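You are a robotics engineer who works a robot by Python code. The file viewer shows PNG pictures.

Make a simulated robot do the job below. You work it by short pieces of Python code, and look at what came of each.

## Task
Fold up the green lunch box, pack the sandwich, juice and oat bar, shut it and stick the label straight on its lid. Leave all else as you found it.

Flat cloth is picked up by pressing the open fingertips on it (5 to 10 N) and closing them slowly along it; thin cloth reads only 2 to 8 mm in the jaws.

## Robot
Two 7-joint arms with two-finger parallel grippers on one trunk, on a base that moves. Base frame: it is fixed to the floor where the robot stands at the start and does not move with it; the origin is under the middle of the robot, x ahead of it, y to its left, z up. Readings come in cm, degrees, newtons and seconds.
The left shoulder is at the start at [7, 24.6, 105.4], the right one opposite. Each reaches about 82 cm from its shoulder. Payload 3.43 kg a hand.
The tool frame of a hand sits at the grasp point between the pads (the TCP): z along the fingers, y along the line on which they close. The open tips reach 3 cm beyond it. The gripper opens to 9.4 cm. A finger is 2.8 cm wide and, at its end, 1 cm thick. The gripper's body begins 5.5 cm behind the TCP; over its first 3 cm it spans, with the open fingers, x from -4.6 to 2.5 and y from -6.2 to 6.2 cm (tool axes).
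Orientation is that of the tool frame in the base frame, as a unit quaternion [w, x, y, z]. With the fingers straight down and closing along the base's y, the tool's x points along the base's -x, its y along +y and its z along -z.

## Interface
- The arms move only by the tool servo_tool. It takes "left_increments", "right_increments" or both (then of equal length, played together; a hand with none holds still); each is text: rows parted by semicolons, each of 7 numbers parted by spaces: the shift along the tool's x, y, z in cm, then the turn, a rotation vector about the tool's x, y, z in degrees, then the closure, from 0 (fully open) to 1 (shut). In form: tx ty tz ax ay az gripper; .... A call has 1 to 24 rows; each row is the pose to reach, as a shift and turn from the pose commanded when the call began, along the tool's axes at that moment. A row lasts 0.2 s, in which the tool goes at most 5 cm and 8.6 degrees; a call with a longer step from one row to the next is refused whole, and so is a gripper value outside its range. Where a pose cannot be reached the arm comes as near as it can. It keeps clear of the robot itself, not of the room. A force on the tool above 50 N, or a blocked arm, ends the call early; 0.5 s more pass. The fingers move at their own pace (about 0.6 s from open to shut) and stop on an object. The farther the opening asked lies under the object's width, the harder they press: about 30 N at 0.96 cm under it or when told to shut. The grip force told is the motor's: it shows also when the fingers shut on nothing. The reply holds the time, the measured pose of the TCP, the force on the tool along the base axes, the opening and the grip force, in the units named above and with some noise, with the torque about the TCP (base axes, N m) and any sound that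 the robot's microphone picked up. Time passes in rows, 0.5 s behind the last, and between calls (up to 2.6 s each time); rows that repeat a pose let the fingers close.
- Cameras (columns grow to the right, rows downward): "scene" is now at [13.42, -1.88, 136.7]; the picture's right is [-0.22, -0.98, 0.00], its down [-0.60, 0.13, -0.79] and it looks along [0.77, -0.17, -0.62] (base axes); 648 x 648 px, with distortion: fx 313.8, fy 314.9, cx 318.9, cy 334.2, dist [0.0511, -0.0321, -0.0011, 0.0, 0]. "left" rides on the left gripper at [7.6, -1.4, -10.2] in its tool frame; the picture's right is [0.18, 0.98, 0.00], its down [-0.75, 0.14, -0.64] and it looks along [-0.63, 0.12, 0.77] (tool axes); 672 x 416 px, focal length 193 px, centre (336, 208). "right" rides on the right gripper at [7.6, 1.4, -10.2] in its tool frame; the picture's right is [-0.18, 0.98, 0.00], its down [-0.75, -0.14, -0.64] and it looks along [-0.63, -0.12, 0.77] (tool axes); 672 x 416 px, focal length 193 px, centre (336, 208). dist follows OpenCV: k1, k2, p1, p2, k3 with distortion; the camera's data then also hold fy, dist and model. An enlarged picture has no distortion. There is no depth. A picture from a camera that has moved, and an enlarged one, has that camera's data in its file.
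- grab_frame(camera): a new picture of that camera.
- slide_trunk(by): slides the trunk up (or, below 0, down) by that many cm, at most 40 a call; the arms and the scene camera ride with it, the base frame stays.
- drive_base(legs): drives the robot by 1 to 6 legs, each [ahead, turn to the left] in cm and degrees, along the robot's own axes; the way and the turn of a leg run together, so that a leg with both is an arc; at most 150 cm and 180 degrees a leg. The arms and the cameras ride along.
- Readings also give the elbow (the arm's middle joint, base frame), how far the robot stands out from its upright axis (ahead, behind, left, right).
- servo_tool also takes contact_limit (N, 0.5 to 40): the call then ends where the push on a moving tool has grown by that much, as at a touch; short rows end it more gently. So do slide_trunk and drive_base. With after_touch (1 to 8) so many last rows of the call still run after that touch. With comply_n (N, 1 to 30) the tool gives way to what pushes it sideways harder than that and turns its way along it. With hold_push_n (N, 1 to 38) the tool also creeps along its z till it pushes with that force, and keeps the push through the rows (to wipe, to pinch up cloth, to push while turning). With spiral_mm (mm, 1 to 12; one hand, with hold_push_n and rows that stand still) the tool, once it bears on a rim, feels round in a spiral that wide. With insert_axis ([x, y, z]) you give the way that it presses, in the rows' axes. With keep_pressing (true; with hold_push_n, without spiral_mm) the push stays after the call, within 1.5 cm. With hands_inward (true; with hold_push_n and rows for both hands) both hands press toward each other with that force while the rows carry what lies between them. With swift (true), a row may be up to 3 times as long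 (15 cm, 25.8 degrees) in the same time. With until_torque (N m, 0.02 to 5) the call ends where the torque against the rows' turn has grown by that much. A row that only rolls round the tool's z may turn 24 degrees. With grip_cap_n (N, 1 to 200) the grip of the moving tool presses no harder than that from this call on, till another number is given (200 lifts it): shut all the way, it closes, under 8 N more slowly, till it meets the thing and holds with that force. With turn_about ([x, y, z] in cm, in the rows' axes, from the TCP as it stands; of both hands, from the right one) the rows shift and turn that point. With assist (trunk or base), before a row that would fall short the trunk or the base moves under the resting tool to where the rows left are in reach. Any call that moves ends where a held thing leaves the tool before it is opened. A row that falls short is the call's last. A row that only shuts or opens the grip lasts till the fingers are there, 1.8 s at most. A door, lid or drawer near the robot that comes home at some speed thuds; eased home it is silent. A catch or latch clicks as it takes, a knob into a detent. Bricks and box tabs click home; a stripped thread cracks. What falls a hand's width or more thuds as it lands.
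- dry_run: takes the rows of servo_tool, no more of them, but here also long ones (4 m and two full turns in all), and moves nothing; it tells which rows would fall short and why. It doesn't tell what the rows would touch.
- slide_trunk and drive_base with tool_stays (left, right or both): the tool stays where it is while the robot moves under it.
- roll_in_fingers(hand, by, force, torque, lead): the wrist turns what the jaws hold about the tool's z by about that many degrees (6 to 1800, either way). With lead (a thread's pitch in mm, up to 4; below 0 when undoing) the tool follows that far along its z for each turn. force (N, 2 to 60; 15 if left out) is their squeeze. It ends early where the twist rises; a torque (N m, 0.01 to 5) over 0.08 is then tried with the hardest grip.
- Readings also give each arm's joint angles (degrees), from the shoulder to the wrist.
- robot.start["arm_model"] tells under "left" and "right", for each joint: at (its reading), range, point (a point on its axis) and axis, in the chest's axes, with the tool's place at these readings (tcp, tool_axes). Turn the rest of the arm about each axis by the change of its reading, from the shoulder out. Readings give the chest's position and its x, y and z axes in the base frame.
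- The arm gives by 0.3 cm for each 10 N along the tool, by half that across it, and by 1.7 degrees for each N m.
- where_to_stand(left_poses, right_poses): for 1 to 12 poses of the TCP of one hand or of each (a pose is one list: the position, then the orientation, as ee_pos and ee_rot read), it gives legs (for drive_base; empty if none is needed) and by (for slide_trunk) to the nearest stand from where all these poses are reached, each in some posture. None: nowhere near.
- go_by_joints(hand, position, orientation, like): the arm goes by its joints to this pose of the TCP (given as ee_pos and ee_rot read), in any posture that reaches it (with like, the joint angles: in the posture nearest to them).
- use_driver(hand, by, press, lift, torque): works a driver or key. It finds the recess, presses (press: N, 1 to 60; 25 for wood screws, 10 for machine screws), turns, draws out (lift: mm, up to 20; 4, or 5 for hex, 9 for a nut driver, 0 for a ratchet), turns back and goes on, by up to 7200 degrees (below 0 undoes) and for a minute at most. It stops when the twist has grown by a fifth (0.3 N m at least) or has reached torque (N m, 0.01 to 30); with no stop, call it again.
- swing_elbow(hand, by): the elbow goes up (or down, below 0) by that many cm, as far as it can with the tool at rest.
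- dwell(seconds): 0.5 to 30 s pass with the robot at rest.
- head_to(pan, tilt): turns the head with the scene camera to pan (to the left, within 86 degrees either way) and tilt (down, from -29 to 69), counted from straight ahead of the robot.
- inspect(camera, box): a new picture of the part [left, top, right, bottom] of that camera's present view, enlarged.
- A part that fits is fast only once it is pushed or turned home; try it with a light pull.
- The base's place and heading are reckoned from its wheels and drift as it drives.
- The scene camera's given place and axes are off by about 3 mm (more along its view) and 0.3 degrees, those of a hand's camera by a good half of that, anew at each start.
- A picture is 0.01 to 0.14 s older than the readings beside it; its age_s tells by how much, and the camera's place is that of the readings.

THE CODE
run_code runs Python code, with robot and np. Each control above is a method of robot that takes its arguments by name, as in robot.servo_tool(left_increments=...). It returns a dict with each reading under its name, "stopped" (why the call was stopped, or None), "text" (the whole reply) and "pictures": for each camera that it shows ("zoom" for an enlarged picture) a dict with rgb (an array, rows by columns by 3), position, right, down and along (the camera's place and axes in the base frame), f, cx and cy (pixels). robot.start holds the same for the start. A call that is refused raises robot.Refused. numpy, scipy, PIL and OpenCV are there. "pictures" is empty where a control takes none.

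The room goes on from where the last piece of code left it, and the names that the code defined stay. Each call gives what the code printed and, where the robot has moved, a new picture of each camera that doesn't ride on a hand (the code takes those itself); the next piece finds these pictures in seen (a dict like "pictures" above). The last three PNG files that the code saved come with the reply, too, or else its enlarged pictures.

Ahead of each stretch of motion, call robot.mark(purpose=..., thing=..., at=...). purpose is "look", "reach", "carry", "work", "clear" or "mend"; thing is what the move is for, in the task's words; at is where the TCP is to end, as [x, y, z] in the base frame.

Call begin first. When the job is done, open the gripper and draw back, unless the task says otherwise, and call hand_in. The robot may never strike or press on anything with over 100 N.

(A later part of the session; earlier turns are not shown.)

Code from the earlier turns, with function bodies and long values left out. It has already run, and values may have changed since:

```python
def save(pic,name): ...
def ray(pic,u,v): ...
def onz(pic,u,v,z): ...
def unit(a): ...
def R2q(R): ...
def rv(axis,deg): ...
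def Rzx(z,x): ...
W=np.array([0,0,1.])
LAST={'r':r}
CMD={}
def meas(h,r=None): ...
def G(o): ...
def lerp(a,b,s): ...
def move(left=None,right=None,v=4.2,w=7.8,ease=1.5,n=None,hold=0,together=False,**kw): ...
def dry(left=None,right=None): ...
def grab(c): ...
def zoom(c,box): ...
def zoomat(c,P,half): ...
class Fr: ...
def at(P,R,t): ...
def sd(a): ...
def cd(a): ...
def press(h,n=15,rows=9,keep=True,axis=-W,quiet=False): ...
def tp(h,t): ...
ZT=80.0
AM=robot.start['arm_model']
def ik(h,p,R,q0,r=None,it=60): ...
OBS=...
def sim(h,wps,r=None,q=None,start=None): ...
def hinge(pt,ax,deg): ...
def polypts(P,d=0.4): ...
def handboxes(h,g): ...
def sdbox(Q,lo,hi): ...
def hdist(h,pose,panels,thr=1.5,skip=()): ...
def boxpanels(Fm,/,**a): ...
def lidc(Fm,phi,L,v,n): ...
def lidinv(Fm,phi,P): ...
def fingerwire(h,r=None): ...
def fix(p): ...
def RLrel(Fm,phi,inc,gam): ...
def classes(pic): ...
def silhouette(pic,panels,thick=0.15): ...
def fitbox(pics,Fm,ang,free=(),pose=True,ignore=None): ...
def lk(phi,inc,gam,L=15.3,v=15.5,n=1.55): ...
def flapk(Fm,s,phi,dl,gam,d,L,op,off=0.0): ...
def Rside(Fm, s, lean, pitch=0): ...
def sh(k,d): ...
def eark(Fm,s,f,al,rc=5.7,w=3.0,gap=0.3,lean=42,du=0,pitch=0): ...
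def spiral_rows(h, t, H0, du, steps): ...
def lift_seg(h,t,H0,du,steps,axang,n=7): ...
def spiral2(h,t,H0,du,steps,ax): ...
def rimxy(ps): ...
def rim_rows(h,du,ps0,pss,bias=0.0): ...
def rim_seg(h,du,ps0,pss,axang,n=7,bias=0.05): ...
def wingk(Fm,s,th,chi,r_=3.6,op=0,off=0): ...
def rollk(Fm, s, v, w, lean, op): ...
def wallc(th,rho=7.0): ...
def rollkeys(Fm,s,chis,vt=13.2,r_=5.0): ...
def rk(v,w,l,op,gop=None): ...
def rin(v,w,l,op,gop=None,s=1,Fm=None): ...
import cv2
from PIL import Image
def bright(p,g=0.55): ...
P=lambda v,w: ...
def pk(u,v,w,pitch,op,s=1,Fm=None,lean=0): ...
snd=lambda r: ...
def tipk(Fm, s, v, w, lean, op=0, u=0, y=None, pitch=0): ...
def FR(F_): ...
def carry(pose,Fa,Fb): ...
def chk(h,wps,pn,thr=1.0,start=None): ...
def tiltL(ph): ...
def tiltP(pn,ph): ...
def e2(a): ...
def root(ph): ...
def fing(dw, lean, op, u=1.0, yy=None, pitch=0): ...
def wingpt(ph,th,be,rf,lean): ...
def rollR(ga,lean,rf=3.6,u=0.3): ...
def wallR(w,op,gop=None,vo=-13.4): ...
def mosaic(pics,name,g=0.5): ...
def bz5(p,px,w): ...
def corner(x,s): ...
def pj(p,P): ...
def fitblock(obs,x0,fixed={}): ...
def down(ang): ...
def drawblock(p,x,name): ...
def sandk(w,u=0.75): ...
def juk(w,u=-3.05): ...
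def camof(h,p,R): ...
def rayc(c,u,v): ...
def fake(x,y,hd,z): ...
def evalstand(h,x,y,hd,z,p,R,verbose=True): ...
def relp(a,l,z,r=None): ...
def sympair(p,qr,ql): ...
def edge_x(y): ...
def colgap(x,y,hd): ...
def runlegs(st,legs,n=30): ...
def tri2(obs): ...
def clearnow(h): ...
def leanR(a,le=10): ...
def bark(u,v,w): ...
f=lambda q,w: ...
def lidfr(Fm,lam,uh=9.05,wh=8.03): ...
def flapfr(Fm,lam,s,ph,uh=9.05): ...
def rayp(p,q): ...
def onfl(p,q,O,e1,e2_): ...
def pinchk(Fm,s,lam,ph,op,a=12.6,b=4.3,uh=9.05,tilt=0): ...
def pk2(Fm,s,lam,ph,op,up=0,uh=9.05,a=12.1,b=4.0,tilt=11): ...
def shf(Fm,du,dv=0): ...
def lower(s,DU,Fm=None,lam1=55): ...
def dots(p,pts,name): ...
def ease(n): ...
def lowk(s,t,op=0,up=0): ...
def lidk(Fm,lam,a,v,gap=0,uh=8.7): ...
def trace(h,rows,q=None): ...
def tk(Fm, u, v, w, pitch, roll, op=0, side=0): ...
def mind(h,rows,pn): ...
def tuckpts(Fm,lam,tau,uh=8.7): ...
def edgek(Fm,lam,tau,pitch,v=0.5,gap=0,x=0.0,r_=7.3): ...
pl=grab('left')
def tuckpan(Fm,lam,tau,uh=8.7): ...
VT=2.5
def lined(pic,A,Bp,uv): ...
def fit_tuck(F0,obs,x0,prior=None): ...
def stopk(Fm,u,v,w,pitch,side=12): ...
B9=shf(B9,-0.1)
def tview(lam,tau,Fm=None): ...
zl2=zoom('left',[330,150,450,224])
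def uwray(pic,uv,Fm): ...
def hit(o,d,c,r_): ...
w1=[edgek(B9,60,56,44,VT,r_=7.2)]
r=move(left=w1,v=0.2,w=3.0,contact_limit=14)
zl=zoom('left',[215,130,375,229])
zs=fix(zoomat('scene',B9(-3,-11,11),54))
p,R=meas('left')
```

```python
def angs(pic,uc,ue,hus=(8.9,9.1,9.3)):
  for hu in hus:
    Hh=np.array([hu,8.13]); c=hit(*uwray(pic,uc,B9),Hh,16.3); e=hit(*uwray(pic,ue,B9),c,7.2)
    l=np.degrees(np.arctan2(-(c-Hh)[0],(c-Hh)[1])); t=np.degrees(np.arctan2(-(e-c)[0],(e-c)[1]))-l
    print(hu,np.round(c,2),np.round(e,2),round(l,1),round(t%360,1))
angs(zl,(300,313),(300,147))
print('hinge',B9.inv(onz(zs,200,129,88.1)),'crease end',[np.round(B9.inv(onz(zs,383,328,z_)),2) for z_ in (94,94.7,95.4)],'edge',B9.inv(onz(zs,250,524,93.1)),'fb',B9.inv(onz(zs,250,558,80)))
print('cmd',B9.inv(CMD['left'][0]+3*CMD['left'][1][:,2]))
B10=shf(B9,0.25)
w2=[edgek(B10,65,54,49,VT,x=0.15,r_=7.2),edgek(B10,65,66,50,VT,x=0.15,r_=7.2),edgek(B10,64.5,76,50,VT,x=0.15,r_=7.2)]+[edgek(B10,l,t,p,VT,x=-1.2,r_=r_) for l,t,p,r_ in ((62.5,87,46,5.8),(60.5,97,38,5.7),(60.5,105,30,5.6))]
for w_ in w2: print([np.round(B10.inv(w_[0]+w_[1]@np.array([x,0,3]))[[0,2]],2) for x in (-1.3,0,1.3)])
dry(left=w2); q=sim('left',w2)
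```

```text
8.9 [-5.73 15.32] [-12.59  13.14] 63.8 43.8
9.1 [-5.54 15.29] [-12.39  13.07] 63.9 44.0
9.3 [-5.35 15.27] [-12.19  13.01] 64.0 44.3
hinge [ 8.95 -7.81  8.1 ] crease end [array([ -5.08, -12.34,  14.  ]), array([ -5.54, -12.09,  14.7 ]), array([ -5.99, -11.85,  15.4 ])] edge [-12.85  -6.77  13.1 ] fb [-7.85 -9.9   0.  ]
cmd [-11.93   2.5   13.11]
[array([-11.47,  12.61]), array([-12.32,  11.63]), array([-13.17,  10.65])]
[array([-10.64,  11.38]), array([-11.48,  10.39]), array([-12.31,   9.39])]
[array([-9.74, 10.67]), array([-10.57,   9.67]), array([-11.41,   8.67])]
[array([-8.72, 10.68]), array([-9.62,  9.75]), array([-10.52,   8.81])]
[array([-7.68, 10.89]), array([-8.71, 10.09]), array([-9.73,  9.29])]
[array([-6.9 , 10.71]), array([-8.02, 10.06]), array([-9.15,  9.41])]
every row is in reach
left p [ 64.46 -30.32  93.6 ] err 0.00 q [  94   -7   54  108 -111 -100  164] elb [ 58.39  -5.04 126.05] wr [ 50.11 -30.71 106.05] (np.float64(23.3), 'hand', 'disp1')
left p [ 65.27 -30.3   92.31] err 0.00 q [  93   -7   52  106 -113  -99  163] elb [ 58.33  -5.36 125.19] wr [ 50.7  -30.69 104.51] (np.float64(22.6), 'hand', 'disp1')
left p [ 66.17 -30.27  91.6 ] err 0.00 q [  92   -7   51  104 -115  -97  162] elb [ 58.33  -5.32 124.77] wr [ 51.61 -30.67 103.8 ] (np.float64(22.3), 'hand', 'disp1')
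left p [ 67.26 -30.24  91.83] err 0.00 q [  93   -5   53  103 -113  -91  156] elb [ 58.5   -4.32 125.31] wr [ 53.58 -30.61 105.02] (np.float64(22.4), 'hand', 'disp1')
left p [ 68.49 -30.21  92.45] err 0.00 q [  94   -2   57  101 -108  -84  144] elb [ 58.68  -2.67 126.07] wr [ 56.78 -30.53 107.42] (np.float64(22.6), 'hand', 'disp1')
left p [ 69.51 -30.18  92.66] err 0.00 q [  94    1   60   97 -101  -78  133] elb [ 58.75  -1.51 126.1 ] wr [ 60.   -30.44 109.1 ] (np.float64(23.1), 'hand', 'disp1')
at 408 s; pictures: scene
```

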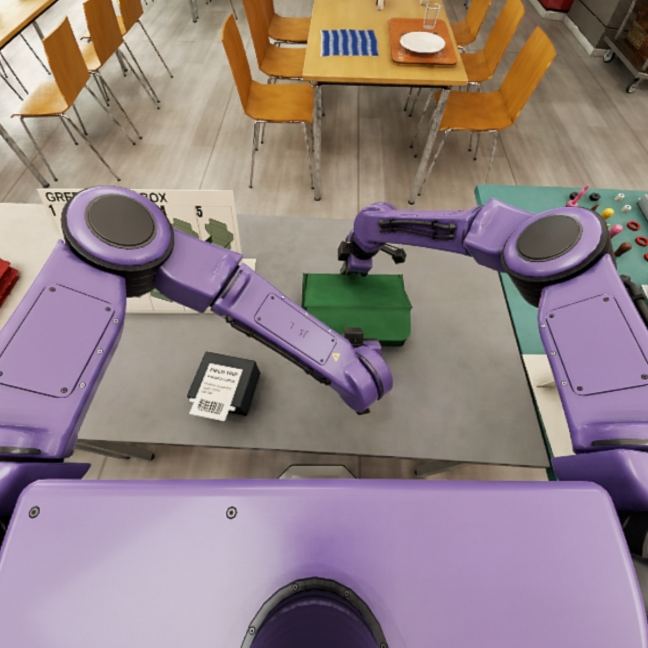

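```python
B10=shf(B9,0.55)
w2=[edgek(B10,64.3,55,49,VT,x=0.15,r_=7.2),edgek(B10,64.3,66,50,VT,x=0.15,r_=7.2),edgek(B10,64,76,50,VT,x=0.15,r_=7.2)]+[edgek(B10,l,t,p,VT,x=-1.1,r_=r_) for l,t,p,r_ in ((62.3,87,46,5.85),(60.5,97,39,5.75),(60.3,104,32,5.65))]
robot.mark(purpose='work',thing='tuck flap of the lunch box lid',at=[float(x) for x in w2[-1][0]])
r=move(left=w2,v=0.5,w=3.0,contact_limit=12); print(snd(r), r['right_force'])
print(B9.inv(tp('left',[0,0,3])),B9.inv(tp('right',[0,0,3])))
tview(60.3,104,shf(B9,0.2))
```

```text
t 412.1 stopped: None ["left joints allow a turn about the tool's z of: [310.0, -40.0]"]
  left p [ 69.47 -29.97  92.76] F [-4.1  0.3  0.2] M [ 0.06  0.1  -0.01] open 0.0 gf 3.2 elb [ 58.88  -1.56 126.49] q [  95    1   59   99 -102  -79  134]
[] [4.8, -0.1, 2.1]
[-7.75  2.7  10.2 ] [10.05  1.96  6.76]
at 412 s; pictures: scene, zl.png, zs.png, zr.png
```

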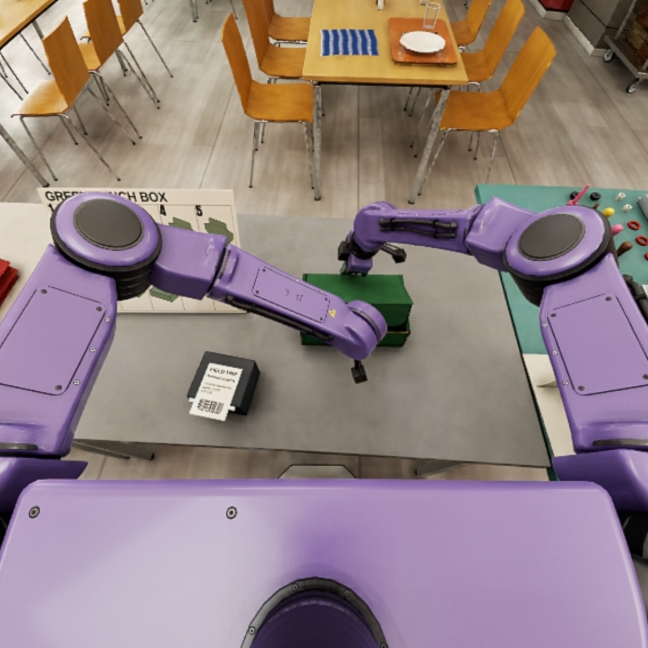

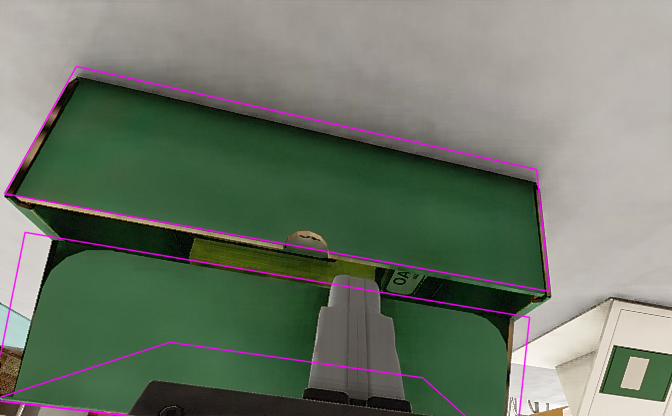

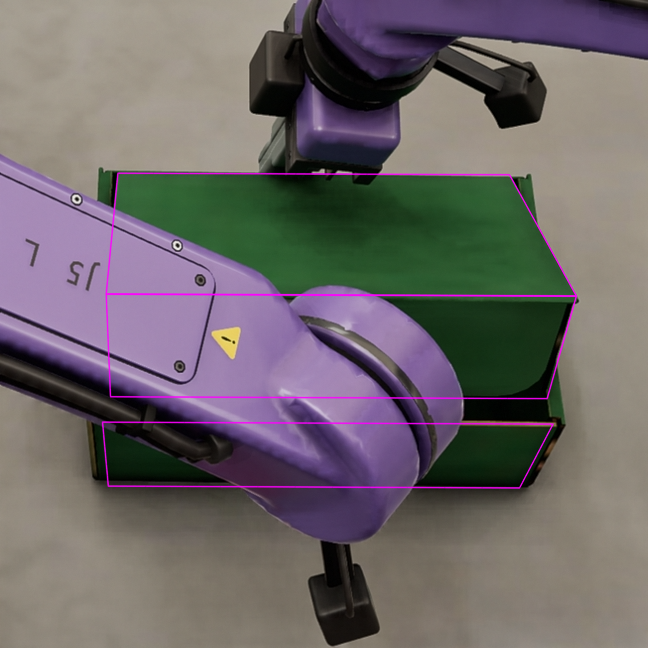

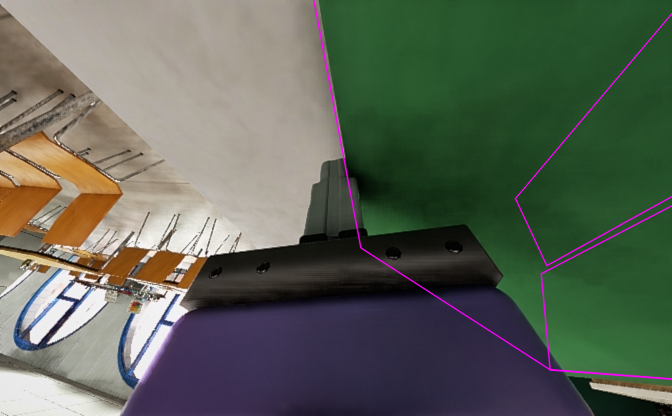

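```python
B10=shf(B9,0.42)
w3=[edgek(B10,63.5,104,23,VT,x=-1.1,r_=5.62),edgek(B10,66,103,15,VT,x=-1.1,r_=5.6),edgek(B10,68.3,101,10,VT,x=-1.1,r_=5.6)]
for w_ in w3: print([np.round(B9.inv(w_[0]+w_[1]@np.array([x,0,3]))[[0,2]],2) for x in (-1.1,0,1.1)])
robot.mark(purpose='work',thing='tuck flap, into the lunch box',at=[float(x) for x in w3[-1][0]])
r=move(left=w3,v=0.5,w=3.5,contact_limit=7); print(snd(r), r['right_force'])
print(B9.inv(tp('left',[0,0,3])),B9.inv(tp('right',[0,0,3])))
tview(68.3,101,shf(B9,0.2))
save(bright(zoom('left',[90,40,560,331]),0.6),'zr.png')
```

```text
[array([-6.78,  9.84]), array([-7.79,  9.41]), array([-8.81,  8.98])]
[array([-6.94,  9.18]), array([-8. ,  8.9]), array([-9.06,  8.61])]
[array([-7.16,  8.57]), array([-8.25,  8.38]), array([-9.33,  8.19])]
t 414.2 stopped: None ["left joints allow a turn about the tool's z of: [280.0, -80.0]"]
  left p [ 69.76 -30.07  91.45] F [-2.8  0.2 -0.3] M [0.01 0.04 0.02] open 0.0 gf 3.0 elb [ 58.68  -0.44 123.99] q [ 91   3  65  87 -76 -76 108]
[] [4.1, -0.3, 3.0]
[-8.52  2.6   8.49] [10.02  1.98  6.76]
at 414 s; pictures: scene, zl.png, zs.png, zr.png
```

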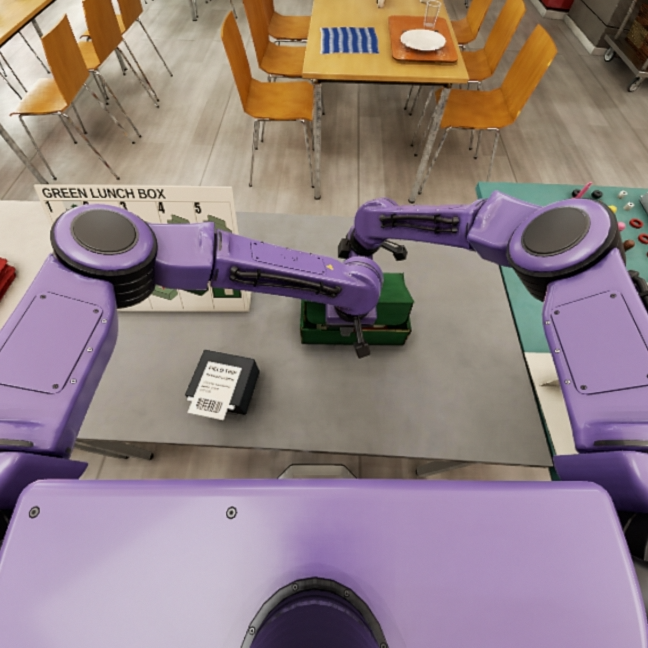

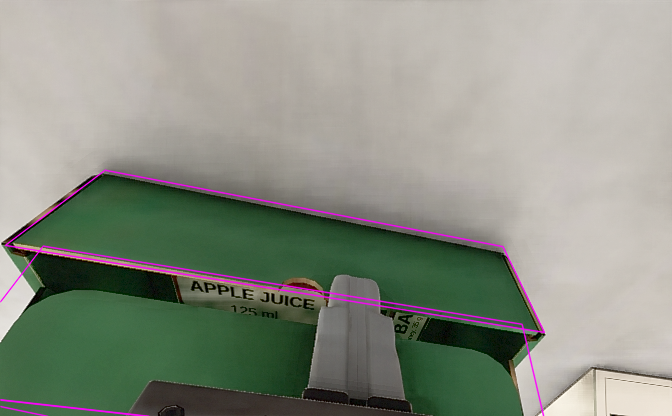

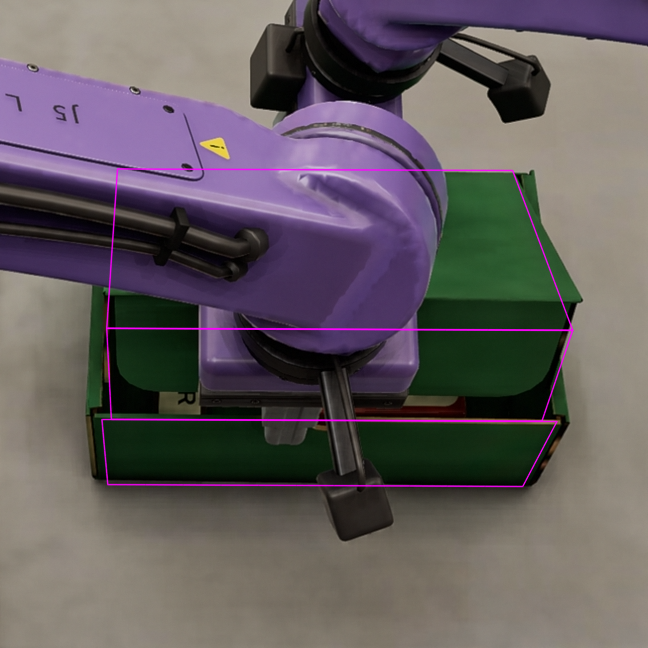

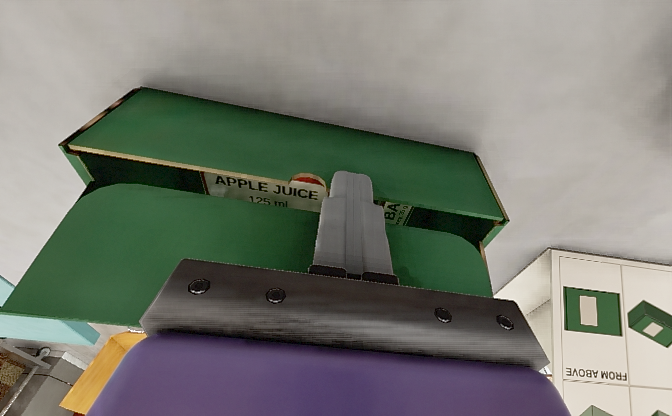

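```python
robot.mark(purpose='work',thing='front wall of the lunch box, to hold it',at=[float(x) for x in CMD['left'][0]-0.4*W])
r=press('left',7,rows=7); print(snd(r), r['right_force'])
print(B9.inv(tp('left',[0,0,3])),B9.inv(tp('right',[0,0,3])))
Bc=shf(B9,0.2)
tview(61.5,103,Bc)
wr=[stopk(B9,10.7,1.6,9.2,11,11),stopk(B9,8.5,0.2,11.8,7,7),lidk(Bc,61.5,7.5,-2,gap=1.3)]
print([np.round(B9.inv(w_[0]+3*w_[1][:,2]),2) for w_ in wr]); dry(right=wr+[lidk(Bc,l,7.5,-2) for l in (61.5,67,73)])
```

```text
t 415.9 stopped: None ["left joints allow a turn about the tool's z of: [280.0, -80.0]"]
  left p [ 69.77 -30.07  90.93] F [-2.5  1.4  8.3] M [ 0.02 -0.02  0.02] open 0.0 gf 3.2 elb [ 59.06  -1.25 123.75] q [ 91   2  64  86 -77 -75 108]
[] [5.0, -1.1, 2.3]
[-8.5   2.61  7.97] [10.01  1.98  6.76]
[array([10.7,  1.6,  9.2]), array([ 8.5,  0.2, 11.8]), array([ 3.37, -2.  , 13.01])]
every row is in reach
at 416 s; pictures: scene, zl.png, zs.png, zr.png
```

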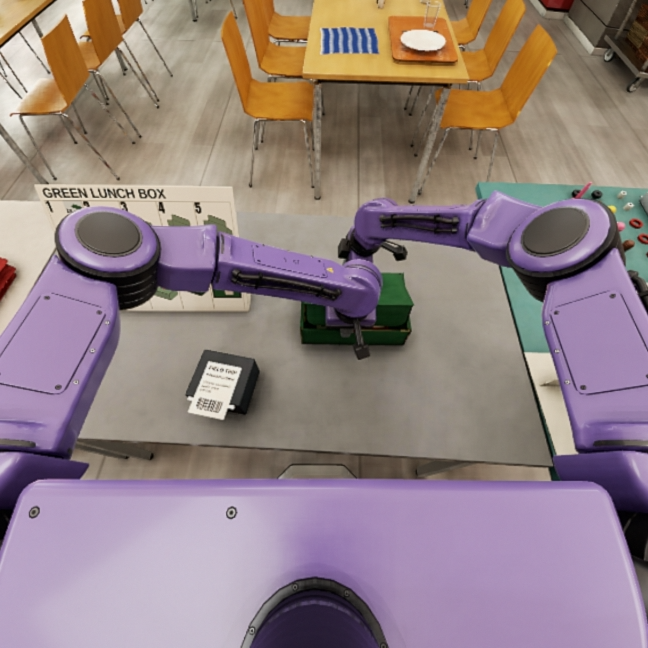

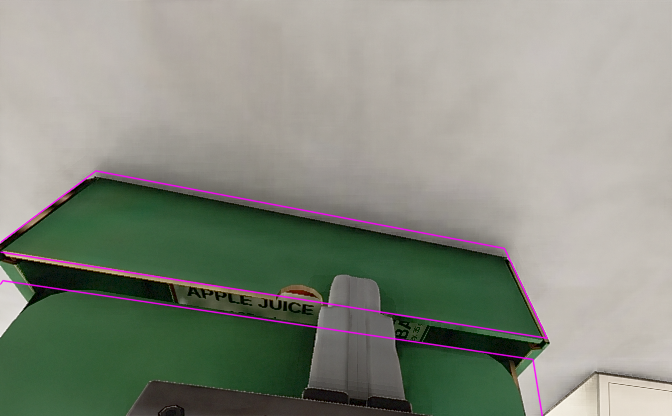

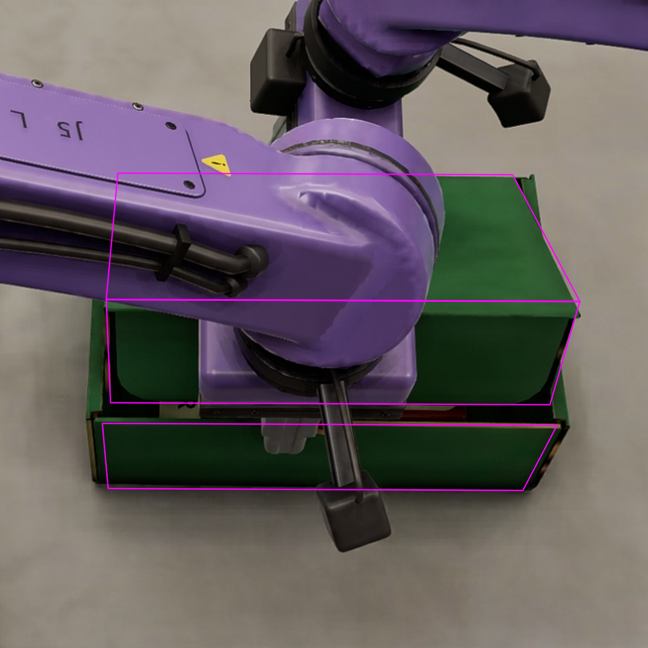

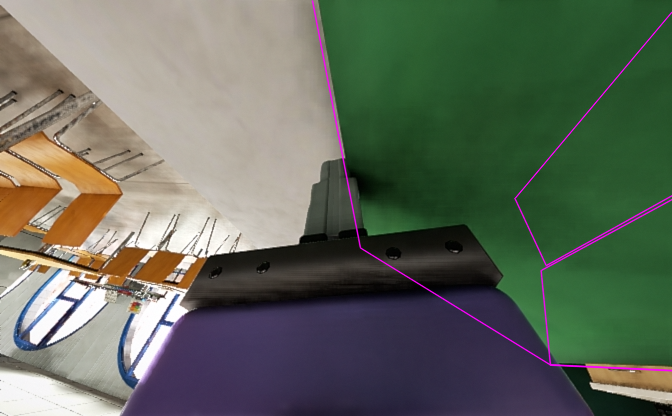

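```python
wr=[stopk(B9,10.7,1.6,9.0,11,11),stopk(B9,8.3,0.2,11.4,7,7),lidk(Bc,64,7.5,-2,gap=1.0)]
robot.mark(purpose='reach',thing='lid of the lunch box',at=[float(x) for x in wr[-1][0]])
r=move(right=wr,v=2.0,w=5.0); print(snd(r), r['left_force'])
wr=[lidk(Bc,l,7.5,-2) for l in (64,69,75)]
robot.mark(purpose='work',thing='lid of the lunch box',at=[float(x) for x in wr[-1][0]])
r=move(right=wr,v=0.35,w=5.0,contact_limit=16); print(snd(r), r['left_force'])
print(B9.inv(tp('left',[0,0,3])),B9.inv(tp('right',[0,0,3])))
tview(73,100,Bc)
```

```text
t 418.2 stopped: None ["right joints allow a turn about the tool's z of: [230.0, -160.0]"]
  right p [ 82.05 -34.16  95.5 ] F [-0.2  0.4 -0.7] M [ 0.01  0.   -0.02] open 0.0 gf 17.5 elb [ 59.2  -51.49 131.99] q [109  10  39  73 -33 -65 -31]
[] [-0.4, 1.1, 6.5]
t 420.4 stopped: None ["right joints allow a turn about the tool's z of: [230.0, -160.0]"]
  right p [ 81.51 -34.29  93.25] F [ 1.8 -0.3  2.5] M [-0.01 -0.03 -0.05] open 0.0 gf 17.2 elb [ 59.74 -51.96 130.54] q [107  10  39  73 -36 -63 -31]
[] [-2.2, 0.6, 6.7]
[-8.55  2.61  7.97] [ 2.61 -1.95 10.25]
at 420 s; pictures: scene, zl.png, zs.png, zr.png
```

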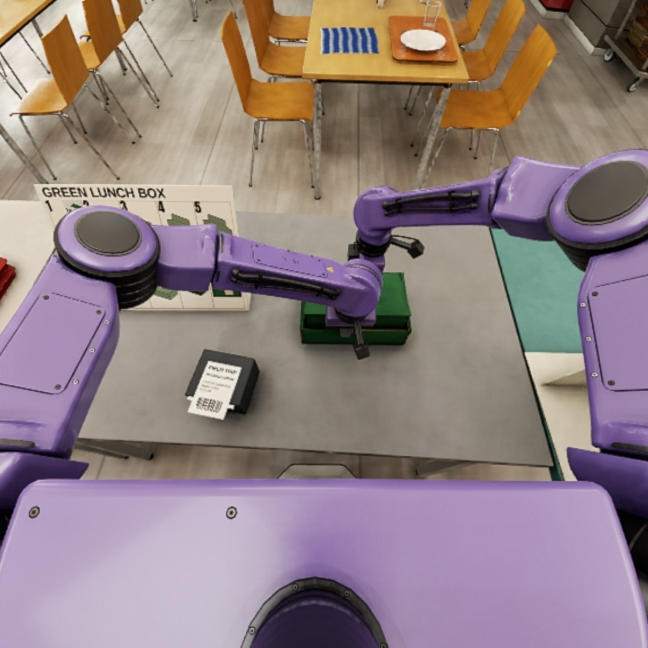

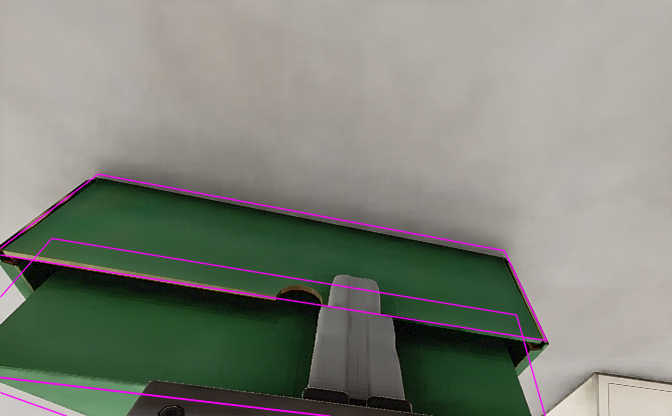

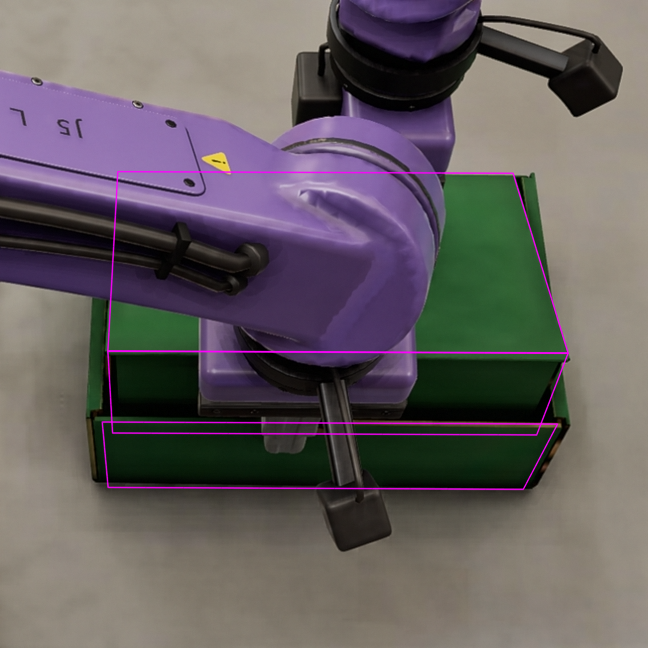

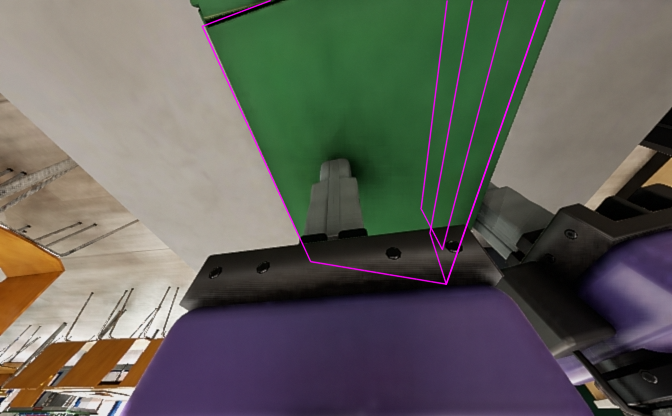

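```python
zd=fix(zoomat('scene',np.array([56,-2.5,86.]),54)); save(zd,'zs.png')
zc=fix(zoomat('scene',np.array([84,8,88.]),60)); save(zc,'zr.png')
pl2=grab('left'); save(pl2,'zl.png')
print(zd['position'],pl['position'],pl2['position'])
```

```text
[ 34.91 -25.11 152.6 ] [ 59.53 -32.05 118.07] [ 60.47 -31.71  99.61]
at 420 s; pictures: zs.png, zr.png, zl.png
```

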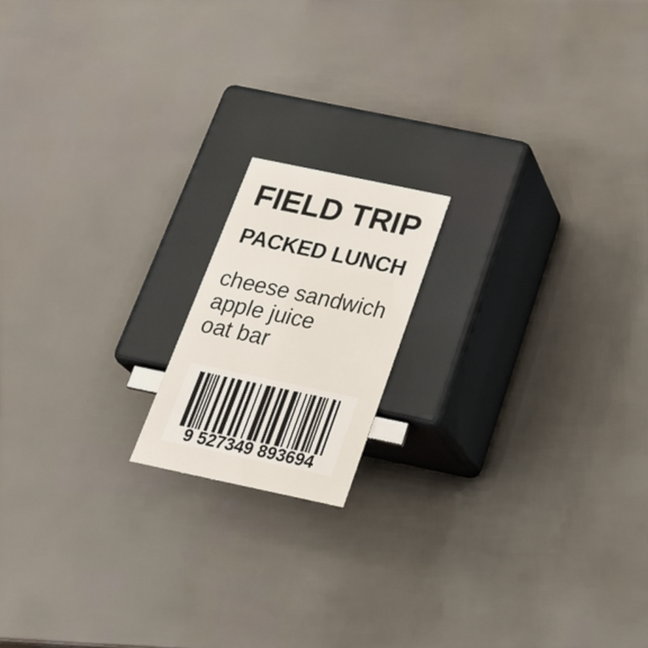

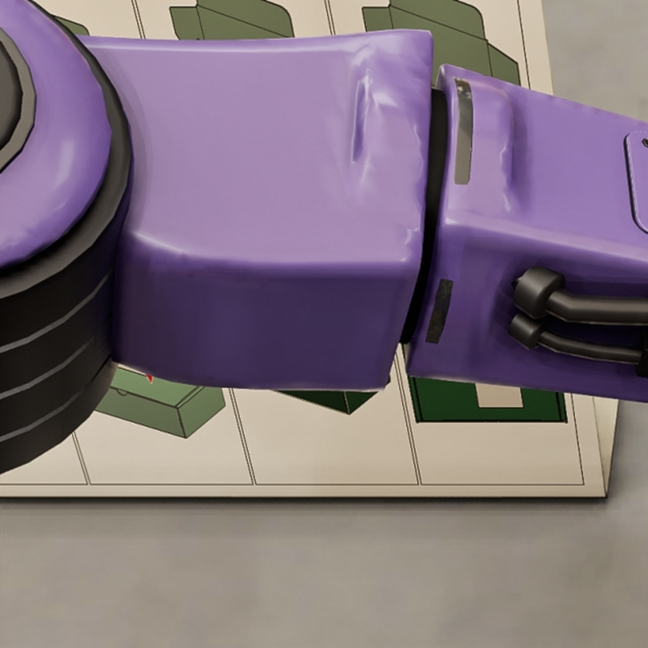

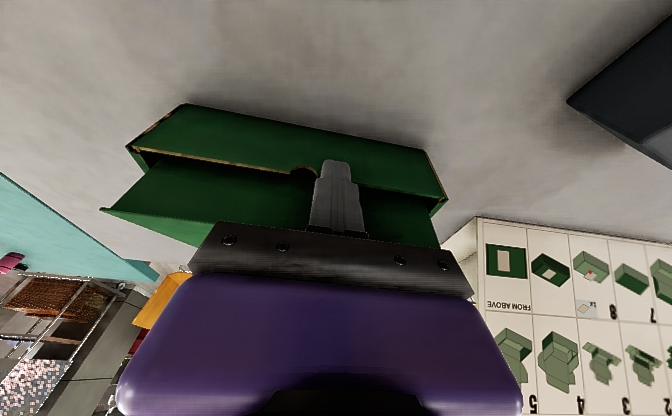

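```python
im=Image.fromarray(np.asarray(pl['rgb']).astype(np.uint8)).crop((440,0,640,160)).resize((1000,800),Image.BICUBIC); im.save('zl.png')
zc=zoom('left',[470,215,630,314]); Image.fromarray(np.asarray(zc['rgb']).astype(np.uint8)[::-1,::-1]).save('zr.png')
```

```text
at 420 s; pictures: zl.png, zr.png
```

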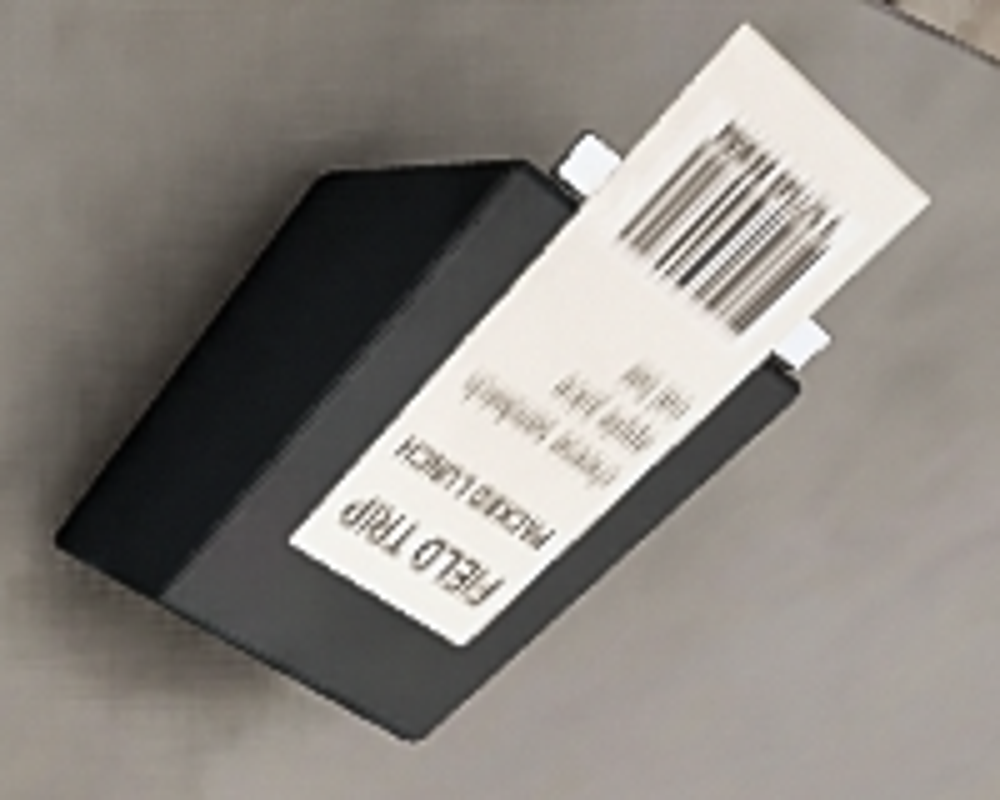

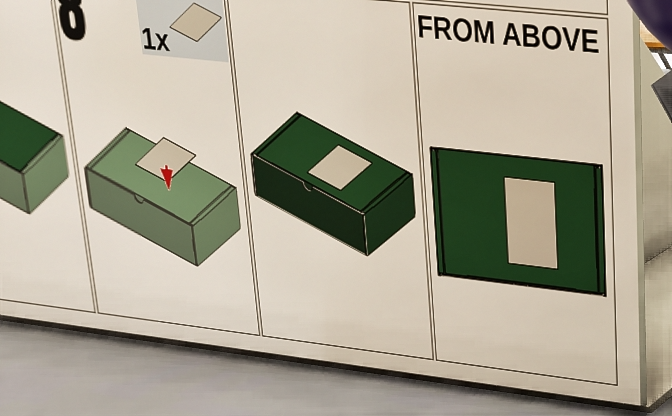

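```python
L=lambda x,y:(440+x/5-0.0,y/5)
cor={'farL':((252,157),L(462,648)),'farR':((451,196),L(289,541)),'nearR':((343,508),L(746,22)),'nearL':((130,461),L(932,201)),
     'barL':((128,387),L(831,341)),'barR':((404,445),L(588,132)),'dTfarL':((229,86),L(415,742)),'dTfarR':((529,145),L(160,598)),'dTnearR':((440,421),L(523,160)),'dTnearL':((114,357),L(803,388)),'dBfarR':((562,217),L(55,543)),'dBnearR':((477,477),L(320,173))}
LP={}
for k,(a,b) in cor.items():
    P=tri2([(zd,a),(pl,b)]); LP[k]=P; print(k,np.round(P,2),np.round(pj(zd,P)-a,1),np.round(pj(pl,P)-b,1),'on87',np.round(onz(zd,*a,87.0),2))
print(np.linalg.norm(LP['farL']-LP['farR']),np.linalg.norm(LP['nearL']-LP['nearR']),np.linalg.norm(LP['farL']-LP['nearL']),np.linalg.norm(LP['farR']-LP['nearR']))
# card
Hm=cv2.getPerspectiveTransform(np.float32([[431,147],[602,165],[606,296],[440,275]]),np.float32([[8.7,12.8],[8.7,-12.8],[-8.4,-12.8],[-8.4,12.8]]))
print(cv2.perspectiveTransform(np.float32([[[504,177],[554,182],[558,269],[508,263]]]),Hm))
```

```text
farL [62.29  0.86 86.42] [0.6 1.7] [0.  0.4] on87 [62.11  0.67 87.  ]
farR [60.91 -6.92 86.52] [1.1 2.1] [0.1 0.6] on87 [60.8 -7.  87. ]
nearR [49.38 -4.86 86.44] [0.5 0.9] [0.  0.3] on87 [49.28 -5.   87.  ]
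nearL [50.74  2.85 86.45] [0.6 1.2] [0.  0.4] on87 [50.64  2.65 87.  ]
barL [53.42  3.6  86.34] [-0.1  0.1] [-0.  0.] on87 [53.23  3.31 87.  ]
barR [51.64 -6.59 86.38] [0.4 0.7] [0.  0.2] on87 [51.51 -6.74 87.  ]
dTfarL [65.34  2.48 86.01] [0.9 2.8] [-0.   0.7] on87 [65.    2.13 87.  ]
dTfarR [63.17 -9.5  86.35] [0.6 1.2] [0.1 0.3] on87 [62.94 -9.63 87.  ]
dTnearR [52.46 -7.79 86.58] [0.8 1.2] [0.1 0.4] on87 [52.39 -7.87 87.  ]
dTnearL [54.45  4.36 86.13] [1.5 3.1] [0.  0.9] on87 [54.3   4.06 87.  ]
dBfarR [63.14 -9.54 79.2 ] [-0.6 -0.7] [-0.1 -0.2] on87 [ 60.11 -11.21  87.  ]
dBnearR [52.37 -7.54 78.84] [1.2 1.5] [0.1 0.5] on87 [50.48 -9.44 87.  ]
7.9096060472801835 7.824338868144138 11.724041356209552 11.718379767128365
[[[ 5.81  1.88]
  [ 5.86 -5.62]
  [-5.56 -5.68]
  [-5.58  1.97]]]
at 420 s; pictures: none, as the robot has not moved
```

```python
LN=np.array([50.0,-1.12,87.0]); LA=-9.9
FL=Fr(LN[0],LN[1],LA,ZT)     # origin under the middle of the label's free end; u toward its far end
def pinch(Fm,u,v,w,dip,sgn,op,t=3.0):
    z=Fm.d(cd(dip),0,-sd(dip)); R_=Rzx(z,sgn*Fm.v); return (at(Fm(u,v,w),R_,[0,0,t]),R_,G(op))
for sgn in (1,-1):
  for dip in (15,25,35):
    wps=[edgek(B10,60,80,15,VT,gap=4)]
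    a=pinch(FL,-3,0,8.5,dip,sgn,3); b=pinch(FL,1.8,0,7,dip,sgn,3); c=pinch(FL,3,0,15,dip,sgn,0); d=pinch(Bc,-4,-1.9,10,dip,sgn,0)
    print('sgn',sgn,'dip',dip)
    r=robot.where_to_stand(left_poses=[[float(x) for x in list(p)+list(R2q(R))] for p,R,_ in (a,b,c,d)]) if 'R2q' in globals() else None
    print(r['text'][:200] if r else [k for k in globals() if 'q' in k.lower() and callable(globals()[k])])
print(OBS.keys())
```

```text
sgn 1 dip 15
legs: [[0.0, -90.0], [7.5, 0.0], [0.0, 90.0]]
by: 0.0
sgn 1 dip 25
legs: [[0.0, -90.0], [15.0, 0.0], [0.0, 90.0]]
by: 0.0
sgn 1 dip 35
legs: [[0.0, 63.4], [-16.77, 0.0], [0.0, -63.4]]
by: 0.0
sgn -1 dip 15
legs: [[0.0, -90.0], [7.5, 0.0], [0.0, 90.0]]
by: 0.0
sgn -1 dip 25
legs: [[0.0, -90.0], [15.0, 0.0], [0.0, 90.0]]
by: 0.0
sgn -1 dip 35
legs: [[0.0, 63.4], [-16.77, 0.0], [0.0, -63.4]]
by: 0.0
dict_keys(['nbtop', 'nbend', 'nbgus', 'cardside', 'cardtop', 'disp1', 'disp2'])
at 420 s; pictures: scene
```

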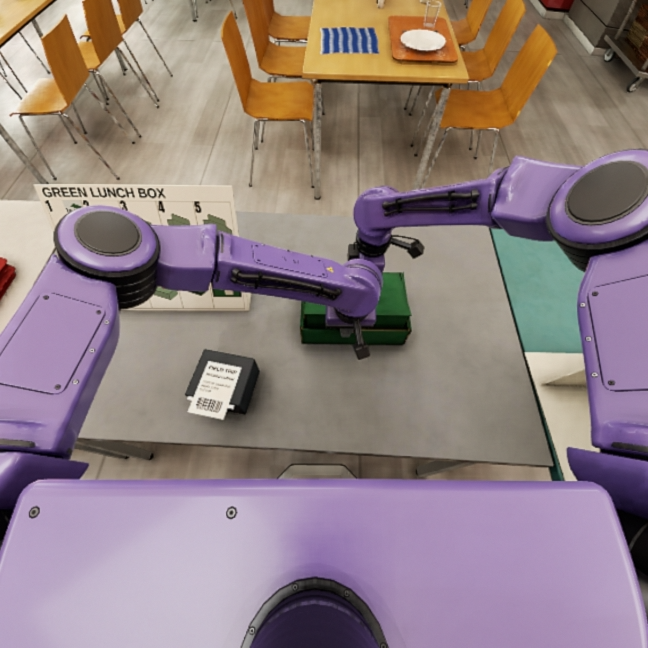

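```python
def pinch(Fm,u,v,w,dip,sgn,op,yaw=0,t=3.0):
    # closing axis leans about the label's cross axis by dip; the hand is swung about that closing axis by yaw (>0: comes from the left)
    n=Fm.d(sd(dip),0,cd(dip)); z=rv(n,-yaw)@Fm.d(cd(dip),0,-sd(dip)); x=rv(n,-yaw)@(sgn*Fm.v); R_=Rzx(z,x)
    return (at(Fm(u,v,w),R_,[0,0,t]),R_,G(op))
def wts(ps,h='left'):
    r=robot.where_to_stand(**{h+'_poses':[[float(x) for x in list(p)+list(R2q(R))] for p,R,_ in ps]}); return r['text'].replace('\n',' ')
for dip in (10,20,30):
  for yaw in (0,25,45):
    a=pinch(FL,-2,0,8.0,dip,1,3,yaw); b=pinch(FL,1.8,0,7,dip,1,3,yaw); c=pinch(FL,3,0,14,dip,1,0,yaw); d=pinch(Bc,-4,-1.9,10,dip,1,0,yaw)
    print(dip,yaw,[('ok' if wts([x]).startswith('legs: [] by: 0.0') else wts([x])) for x in (a,b,c,d)])
```

```text
10 0 ['ok', 'ok', 'ok', 'legs: [] by: -10.0']
10 25 ['ok', 'ok', 'ok', 'ok']
10 45 ['ok', 'ok', 'ok', 'ok']
20 0 ['ok', 'ok', 'legs: [[-7.5, 0.0]] by: 0.0', 'ok']
20 25 ['ok', 'ok', 'ok', 'ok']
20 45 ['ok', 'ok', 'ok', 'ok']
30 0 ['ok', 'ok', 'legs: [[0.0, -90.0], [15.0, 0.0], [0.0, 90.0]] by: 0.0', 'ok']
30 25 ['ok', 'ok', 'legs: [[0.0, -90.0], [7.5, 0.0], [0.0, 90.0]] by: 0.0', 'ok']
30 45 ['ok', 'ok', 'ok', 'ok']
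at 420 s; pictures: scene
```

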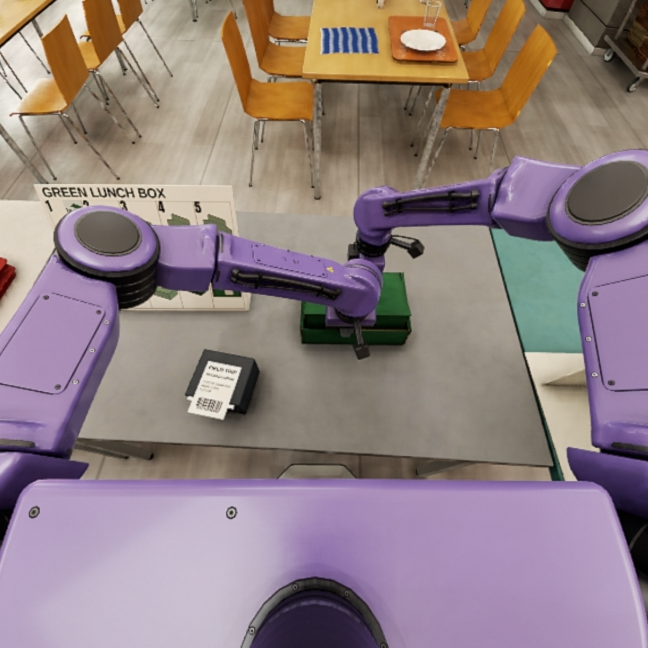

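```python
def mid(a,b,f,dp=(0,0,0)):
    p,R,g=lerp(a,b,f); return (p+np.array(dp,float),R,g)
p,R=meas('left'); CMD_keep=CMD['left']
P1=(p+B9.d(-3.5,0,2.0),rv(B9.v,-16)@down(B9.ang+180),1.0)
for sgn in (1,-1):
    a=pinch(FL,-3,0,8.3,20,sgn,3,25); b=pinch(FL,1.8,0,7,20,sgn,3,25); c=pinch(FL,3,0,14,20,sgn,0,25); d=pinch(Bc,-4,-1.9,13,20,sgn,0,25); e=pinch(Bc,-4,-1.9,10,20,sgn,0,25)
    wps=[P1,mid(P1,a,0.33,(-2,0,2)),mid(P1,a,0.66,(-4,0,2)),a,b,c,mid(c,d,0.5),d,e]
    print('sgn',sgn); q=sim('left',wps); dry(left=wps)
```

```text
sgn 1
left p [ 66.22 -30.17  92.93] err 0.00 q [ 97   3  63  98 -83 -76 122] elb [ 58.64  -0.54 126.53] wr [ 60.97 -30.31 111.19] (np.float64(23.2), 'hand', 'disp1')
left p [ 57.13 -19.85  93.71] err 0.00 q [ 108    6   47  135 -112  -91  137] elb [ 57.79   1.3  131.5 ] wr [ 45.27 -19.77 108.55] (np.float64(15.1), 'cam', 'disp1')
left p [48.05 -9.54 92.49] err 4.75 q [  94   -3   13  143 -126 -146  164] elb [ 58.68  -1.44 123.38] wr [35.17 -5.9  99.83] (np.float64(11.9), 'hand', 'disp1')
left p [44.75  1.08 89.23] err 3.44 q [  79   15  -19  131 -163 -163  145] elb [ 55.99   9.04 116.36] wr [30.11 11.84 95.15] (np.float64(12.5), 'hand', 'disp1')
left p [49.47  0.26 87.93] err 0.29 q [  82    6  -19  128 -162 -159  148] elb [ 57.54   4.68 117.83] wr [34.92 10.97 93.82] (np.float64(13.7), 'hand', 'disp1')
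left p [50.66  0.05 94.93] err 0.02 q [  96    3  -24  141 -163 -161  152] elb [ 58.49   3.35 124.73] wr [ 36.11  10.76 100.82] (np.float64(14.1), 'hand', 'disp1')
left p [ 61.59 -16.59  94.43] err 0.02 q [ 113  -22   10  134 -149 -116  133] elb [ 55.57 -10.77 132.34] wr [ 46.04  -7.39 100.32] (np.float64(9.3), 'hand', 'disp1')
left p [ 72.52 -33.23  93.93] err 0.02 q [ 109  -22   30  102 -147  -80   98] elb [ 55.74 -11.65 130.34] wr [ 56.13 -25.63  99.82] (np.float64(9.4), 'cam', 'disp1')
left p [ 72.52 -33.23  90.93] err 0.02 q [ 102  -22   28   97 -149  -81   97] elb [ 56.3  -11.55 127.29] wr [ 56.13 -25.63  96.82] (np.float64(14.2), 'cam', 'disp1')
left hand would fall short: row 3, 4, 5, 6, 7 (row 3: the arm would meet the robot's body; short by 9.7 cm and 28.0 degrees; another posture of the arm reaches the last pose; with assist the robot looks for a place from which the rows are in reach)
sgn -1
left p [ 66.22 -30.17  92.93] err 0.00 q [ 97   3  63  98 -83 -76 122] elb [ 58.64  -0.54 126.53] wr [ 60.97 -30.31 111.19] (np.float64(23.2), 'hand', 'disp1')
left p [ 57.13 -19.85  93.71] err 0.00 q [  96   36   53  138 -129  -66  158] elb [ 53.95  15.65 125.28] wr [ 49.44 -13.93 110.04] (np.float64(15.1), 'hand', 'disp1')
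left p [48.05 -9.54 92.49] err 28.62 q [  80  110   20  143 -163  -40  159] elb [ 20.02  27.16 123.29] wr [32.27  6.66 99.69] (np.float64(11.2), 'hand', 'disp1')
left p [44.75  1.08 89.23] err 6.29 q [  89  124   15  131 -163   34   87] elb [ 13.41  23.73 121.64] wr [30.18 11.77 95.12] (np.float64(12.3), 'hand', 'disp1')
left p [49.47  0.26 87.93] err 0.00 q [ 105  121    7  128 -157   27   89] elb [ 15.52  24.3  117.77] wr [34.91 10.94 93.83] (np.float64(13.7), 'hand', 'disp1')
left p [50.66  0.05 94.93] err 0.00 q [  87  122   28  141 -154   21   95] elb [ 14.35  24.41 122.45] wr [ 36.09  10.73 100.82] (np.float64(14.1), 'hand', 'disp1')
left p [ 61.59 -16.59  94.43] err 4.34 q [ 148  146  -23  135 -163  -28  108] elb [ 18.24  14.54 102.06] wr [45.37 -5.09 99.57] (np.float64(9.3), 'hand', 'disp1')
left p [ 72.52 -33.23  93.93] err 32.54 q [ 169  146  -55  121 -163  -65  159] elb [26.02 13.77 99.14] wr [ 43.76 -14.34  94.4 ] (np.float64(10.9), 'hand', 'disp1')
left p [ 72.52 -33.23  90.93] err 33.02 q [ 169  146  -55  118 -163  -61  162] elb [26.01 13.76 99.14] wr [ 43.78 -13.9   92.33] (np.float64(11.5), 'hand', 'disp1')
left hand would fall short: row 3, 4, 5, 6, 7, 8, 9 (row 3: joint 4 at its end (1 is at the shoulder); short by 10.5 cm and 21.0 degrees; another posture of the arm reaches the last pose; with assist the robot looks for a place from which the rows are in reach)
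at 420 s; pictures: scene
```

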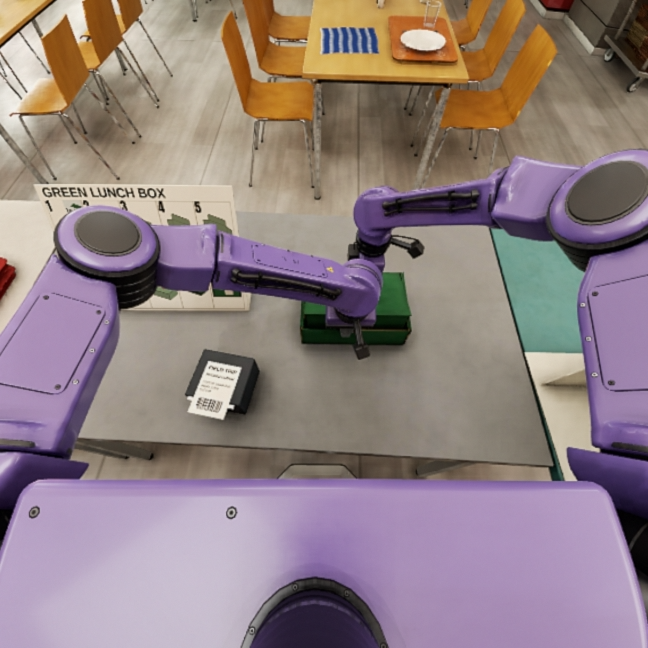

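```python
rng=np.random.default_rng(0)
def sols(h,pose,n=150,r=None):
    rg=np.array(AM[h]['range']); out=[]
    for i in range(n):
        q0=rg[:,0]+(rg[:,1]-rg[:,0])*rng.random(7); q,e,P=ik(h,pose[0],pose[1],q0,r,it=80)
        if e<0.05: out.append((q,P,np.minimum(q-rg[:,0],rg[:,1]-q).min()))
    return out
def showsols(S,k=14):
    S=sorted(S,key=lambda s:-s[2]); keep=[]
    for s in S:
        if all(np.abs(s[0]-t[0]).max()>35 for t in keep): keep.append(s)
    for q,P,m in keep[:k]: print('  ',np.round(q).astype(int),'elb',np.round(P[3]),'margin %.0f'%m)
for nm,ps in (('grasp',pinch(FL,1.8,0,7,20,1,3,25)),('place',pinch(Bc,-4,-1.9,10,20,1,0,25))):
    print(nm,'left sgn+1'); showsols(sols('left',ps))
for nm,ps in (('grasp',pinch(FL,1.8,0,7,20,-1,3,-15)),('place',pinch(Bc,-4,-1.9,10,20,-1,0,-15))):
    print(nm,'right sgn-1'); showsols(sols('right',ps))
print(LAST['r']['left_joint angles'],LAST['r']['right_joint angles'])
```

```text
grasp left sgn+1
   [ 13  91  88 128  87 -52  79] elb [ 29.  29. 122.] margin 16
   [ 92  94   9 128  83 -49  80] elb [ 27.  29. 121.] margin 16
   [ 50  91  51 128  87 -52  79] elb [ 29.  29. 122.] margin 16
   [-25  91 126 128  88 -53  79] elb [ 29.  29. 122.] margin 16
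   [ -18   91  118  128 -120   53 -128] elb [ 29.  29. 122.] margin 16
   [  59   91   42  128 -121   52 -128] elb [ 29.  29. 122.] margin 16
   [  92   43   -9  128  136 -104   97] elb [ 50.  21. 122.] margin 16
   [107 128   8 128  17 -24 118] elb [ 13.  22. 117.] margin 16
   [  92   43   -9  128 -110  104 -149] elb [ 50.  21. 122.] margin 16
   [126  89 -26 128  89 -54  79] elb [ 30.  29. 122.] margin 16
   [ 102  109    5  128 -136   35 -111] elb [ 21.  27. 120.] margin 16
   [ 143   89  -42  128 -120   53 -129] elb [ 29.  29. 122.] margin 16
   [109 140  10 128 148  26 -44] elb [  9.  18. 114.] margin 7
   [164  89 -64 128  88 -53  79] elb [ 29.  29. 122.] margin 6
place left sgn+1
   [ 12   9 122  97 -49  46 143] elb [37.  2. 96.] margin 25
   [  88   -2   43   97  -29   82 -152] elb [ 58.  -3. 121.] margin 20
   [  2   1 133  97 153 -38 -30] elb [33. -2. 95.] margin 11
   [  96  -12   35   97 -155  -82   87] elb [ 58.  -7. 125.] margin 9
   [ 34  17 100  97 163 -60  14] elb [ 46.   6. 101.] margin 1
   [ 47  18  86  97 -47  67 171] elb [ 50.   6. 105.] margin 1
grasp right sgn-1
   [   6  -20   87   69  150 -106   40] elb [ 33. -37.  98.] margin 3
   [-15 -22 106  69 113 -84  27] elb [ 25. -36.  99.] margin 1
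place right sgn-1
   [ 104    7   17  118  -38   95 -134] elb [ 60. -51. 129.] margin 26
   [ 108   -6   11  118 -154  -96  115] elb [ 59. -45. 130.] margin 10
   [  2  41 133 118 159 -46  -3] elb [ 35. -67. 101.] margin 5
   [ 21  50 113 118 -50  56 167] elb [ 40. -70. 105.] margin 5
   [  77   44   52  118  -50   77 -167] elb [ 53. -67. 117.] margin 5
   [ 35  52  98 118 162 -61  26] elb [ 44. -70. 108.] margin 2
[91.0, 2.6, 64.5, 86.2, -76.8, -75.4, 108.2] [107.0, 10.1, 38.9, 72.8, -36.1, -62.6, -30.7]
at 420 s; pictures: none, as the robot has not moved
```

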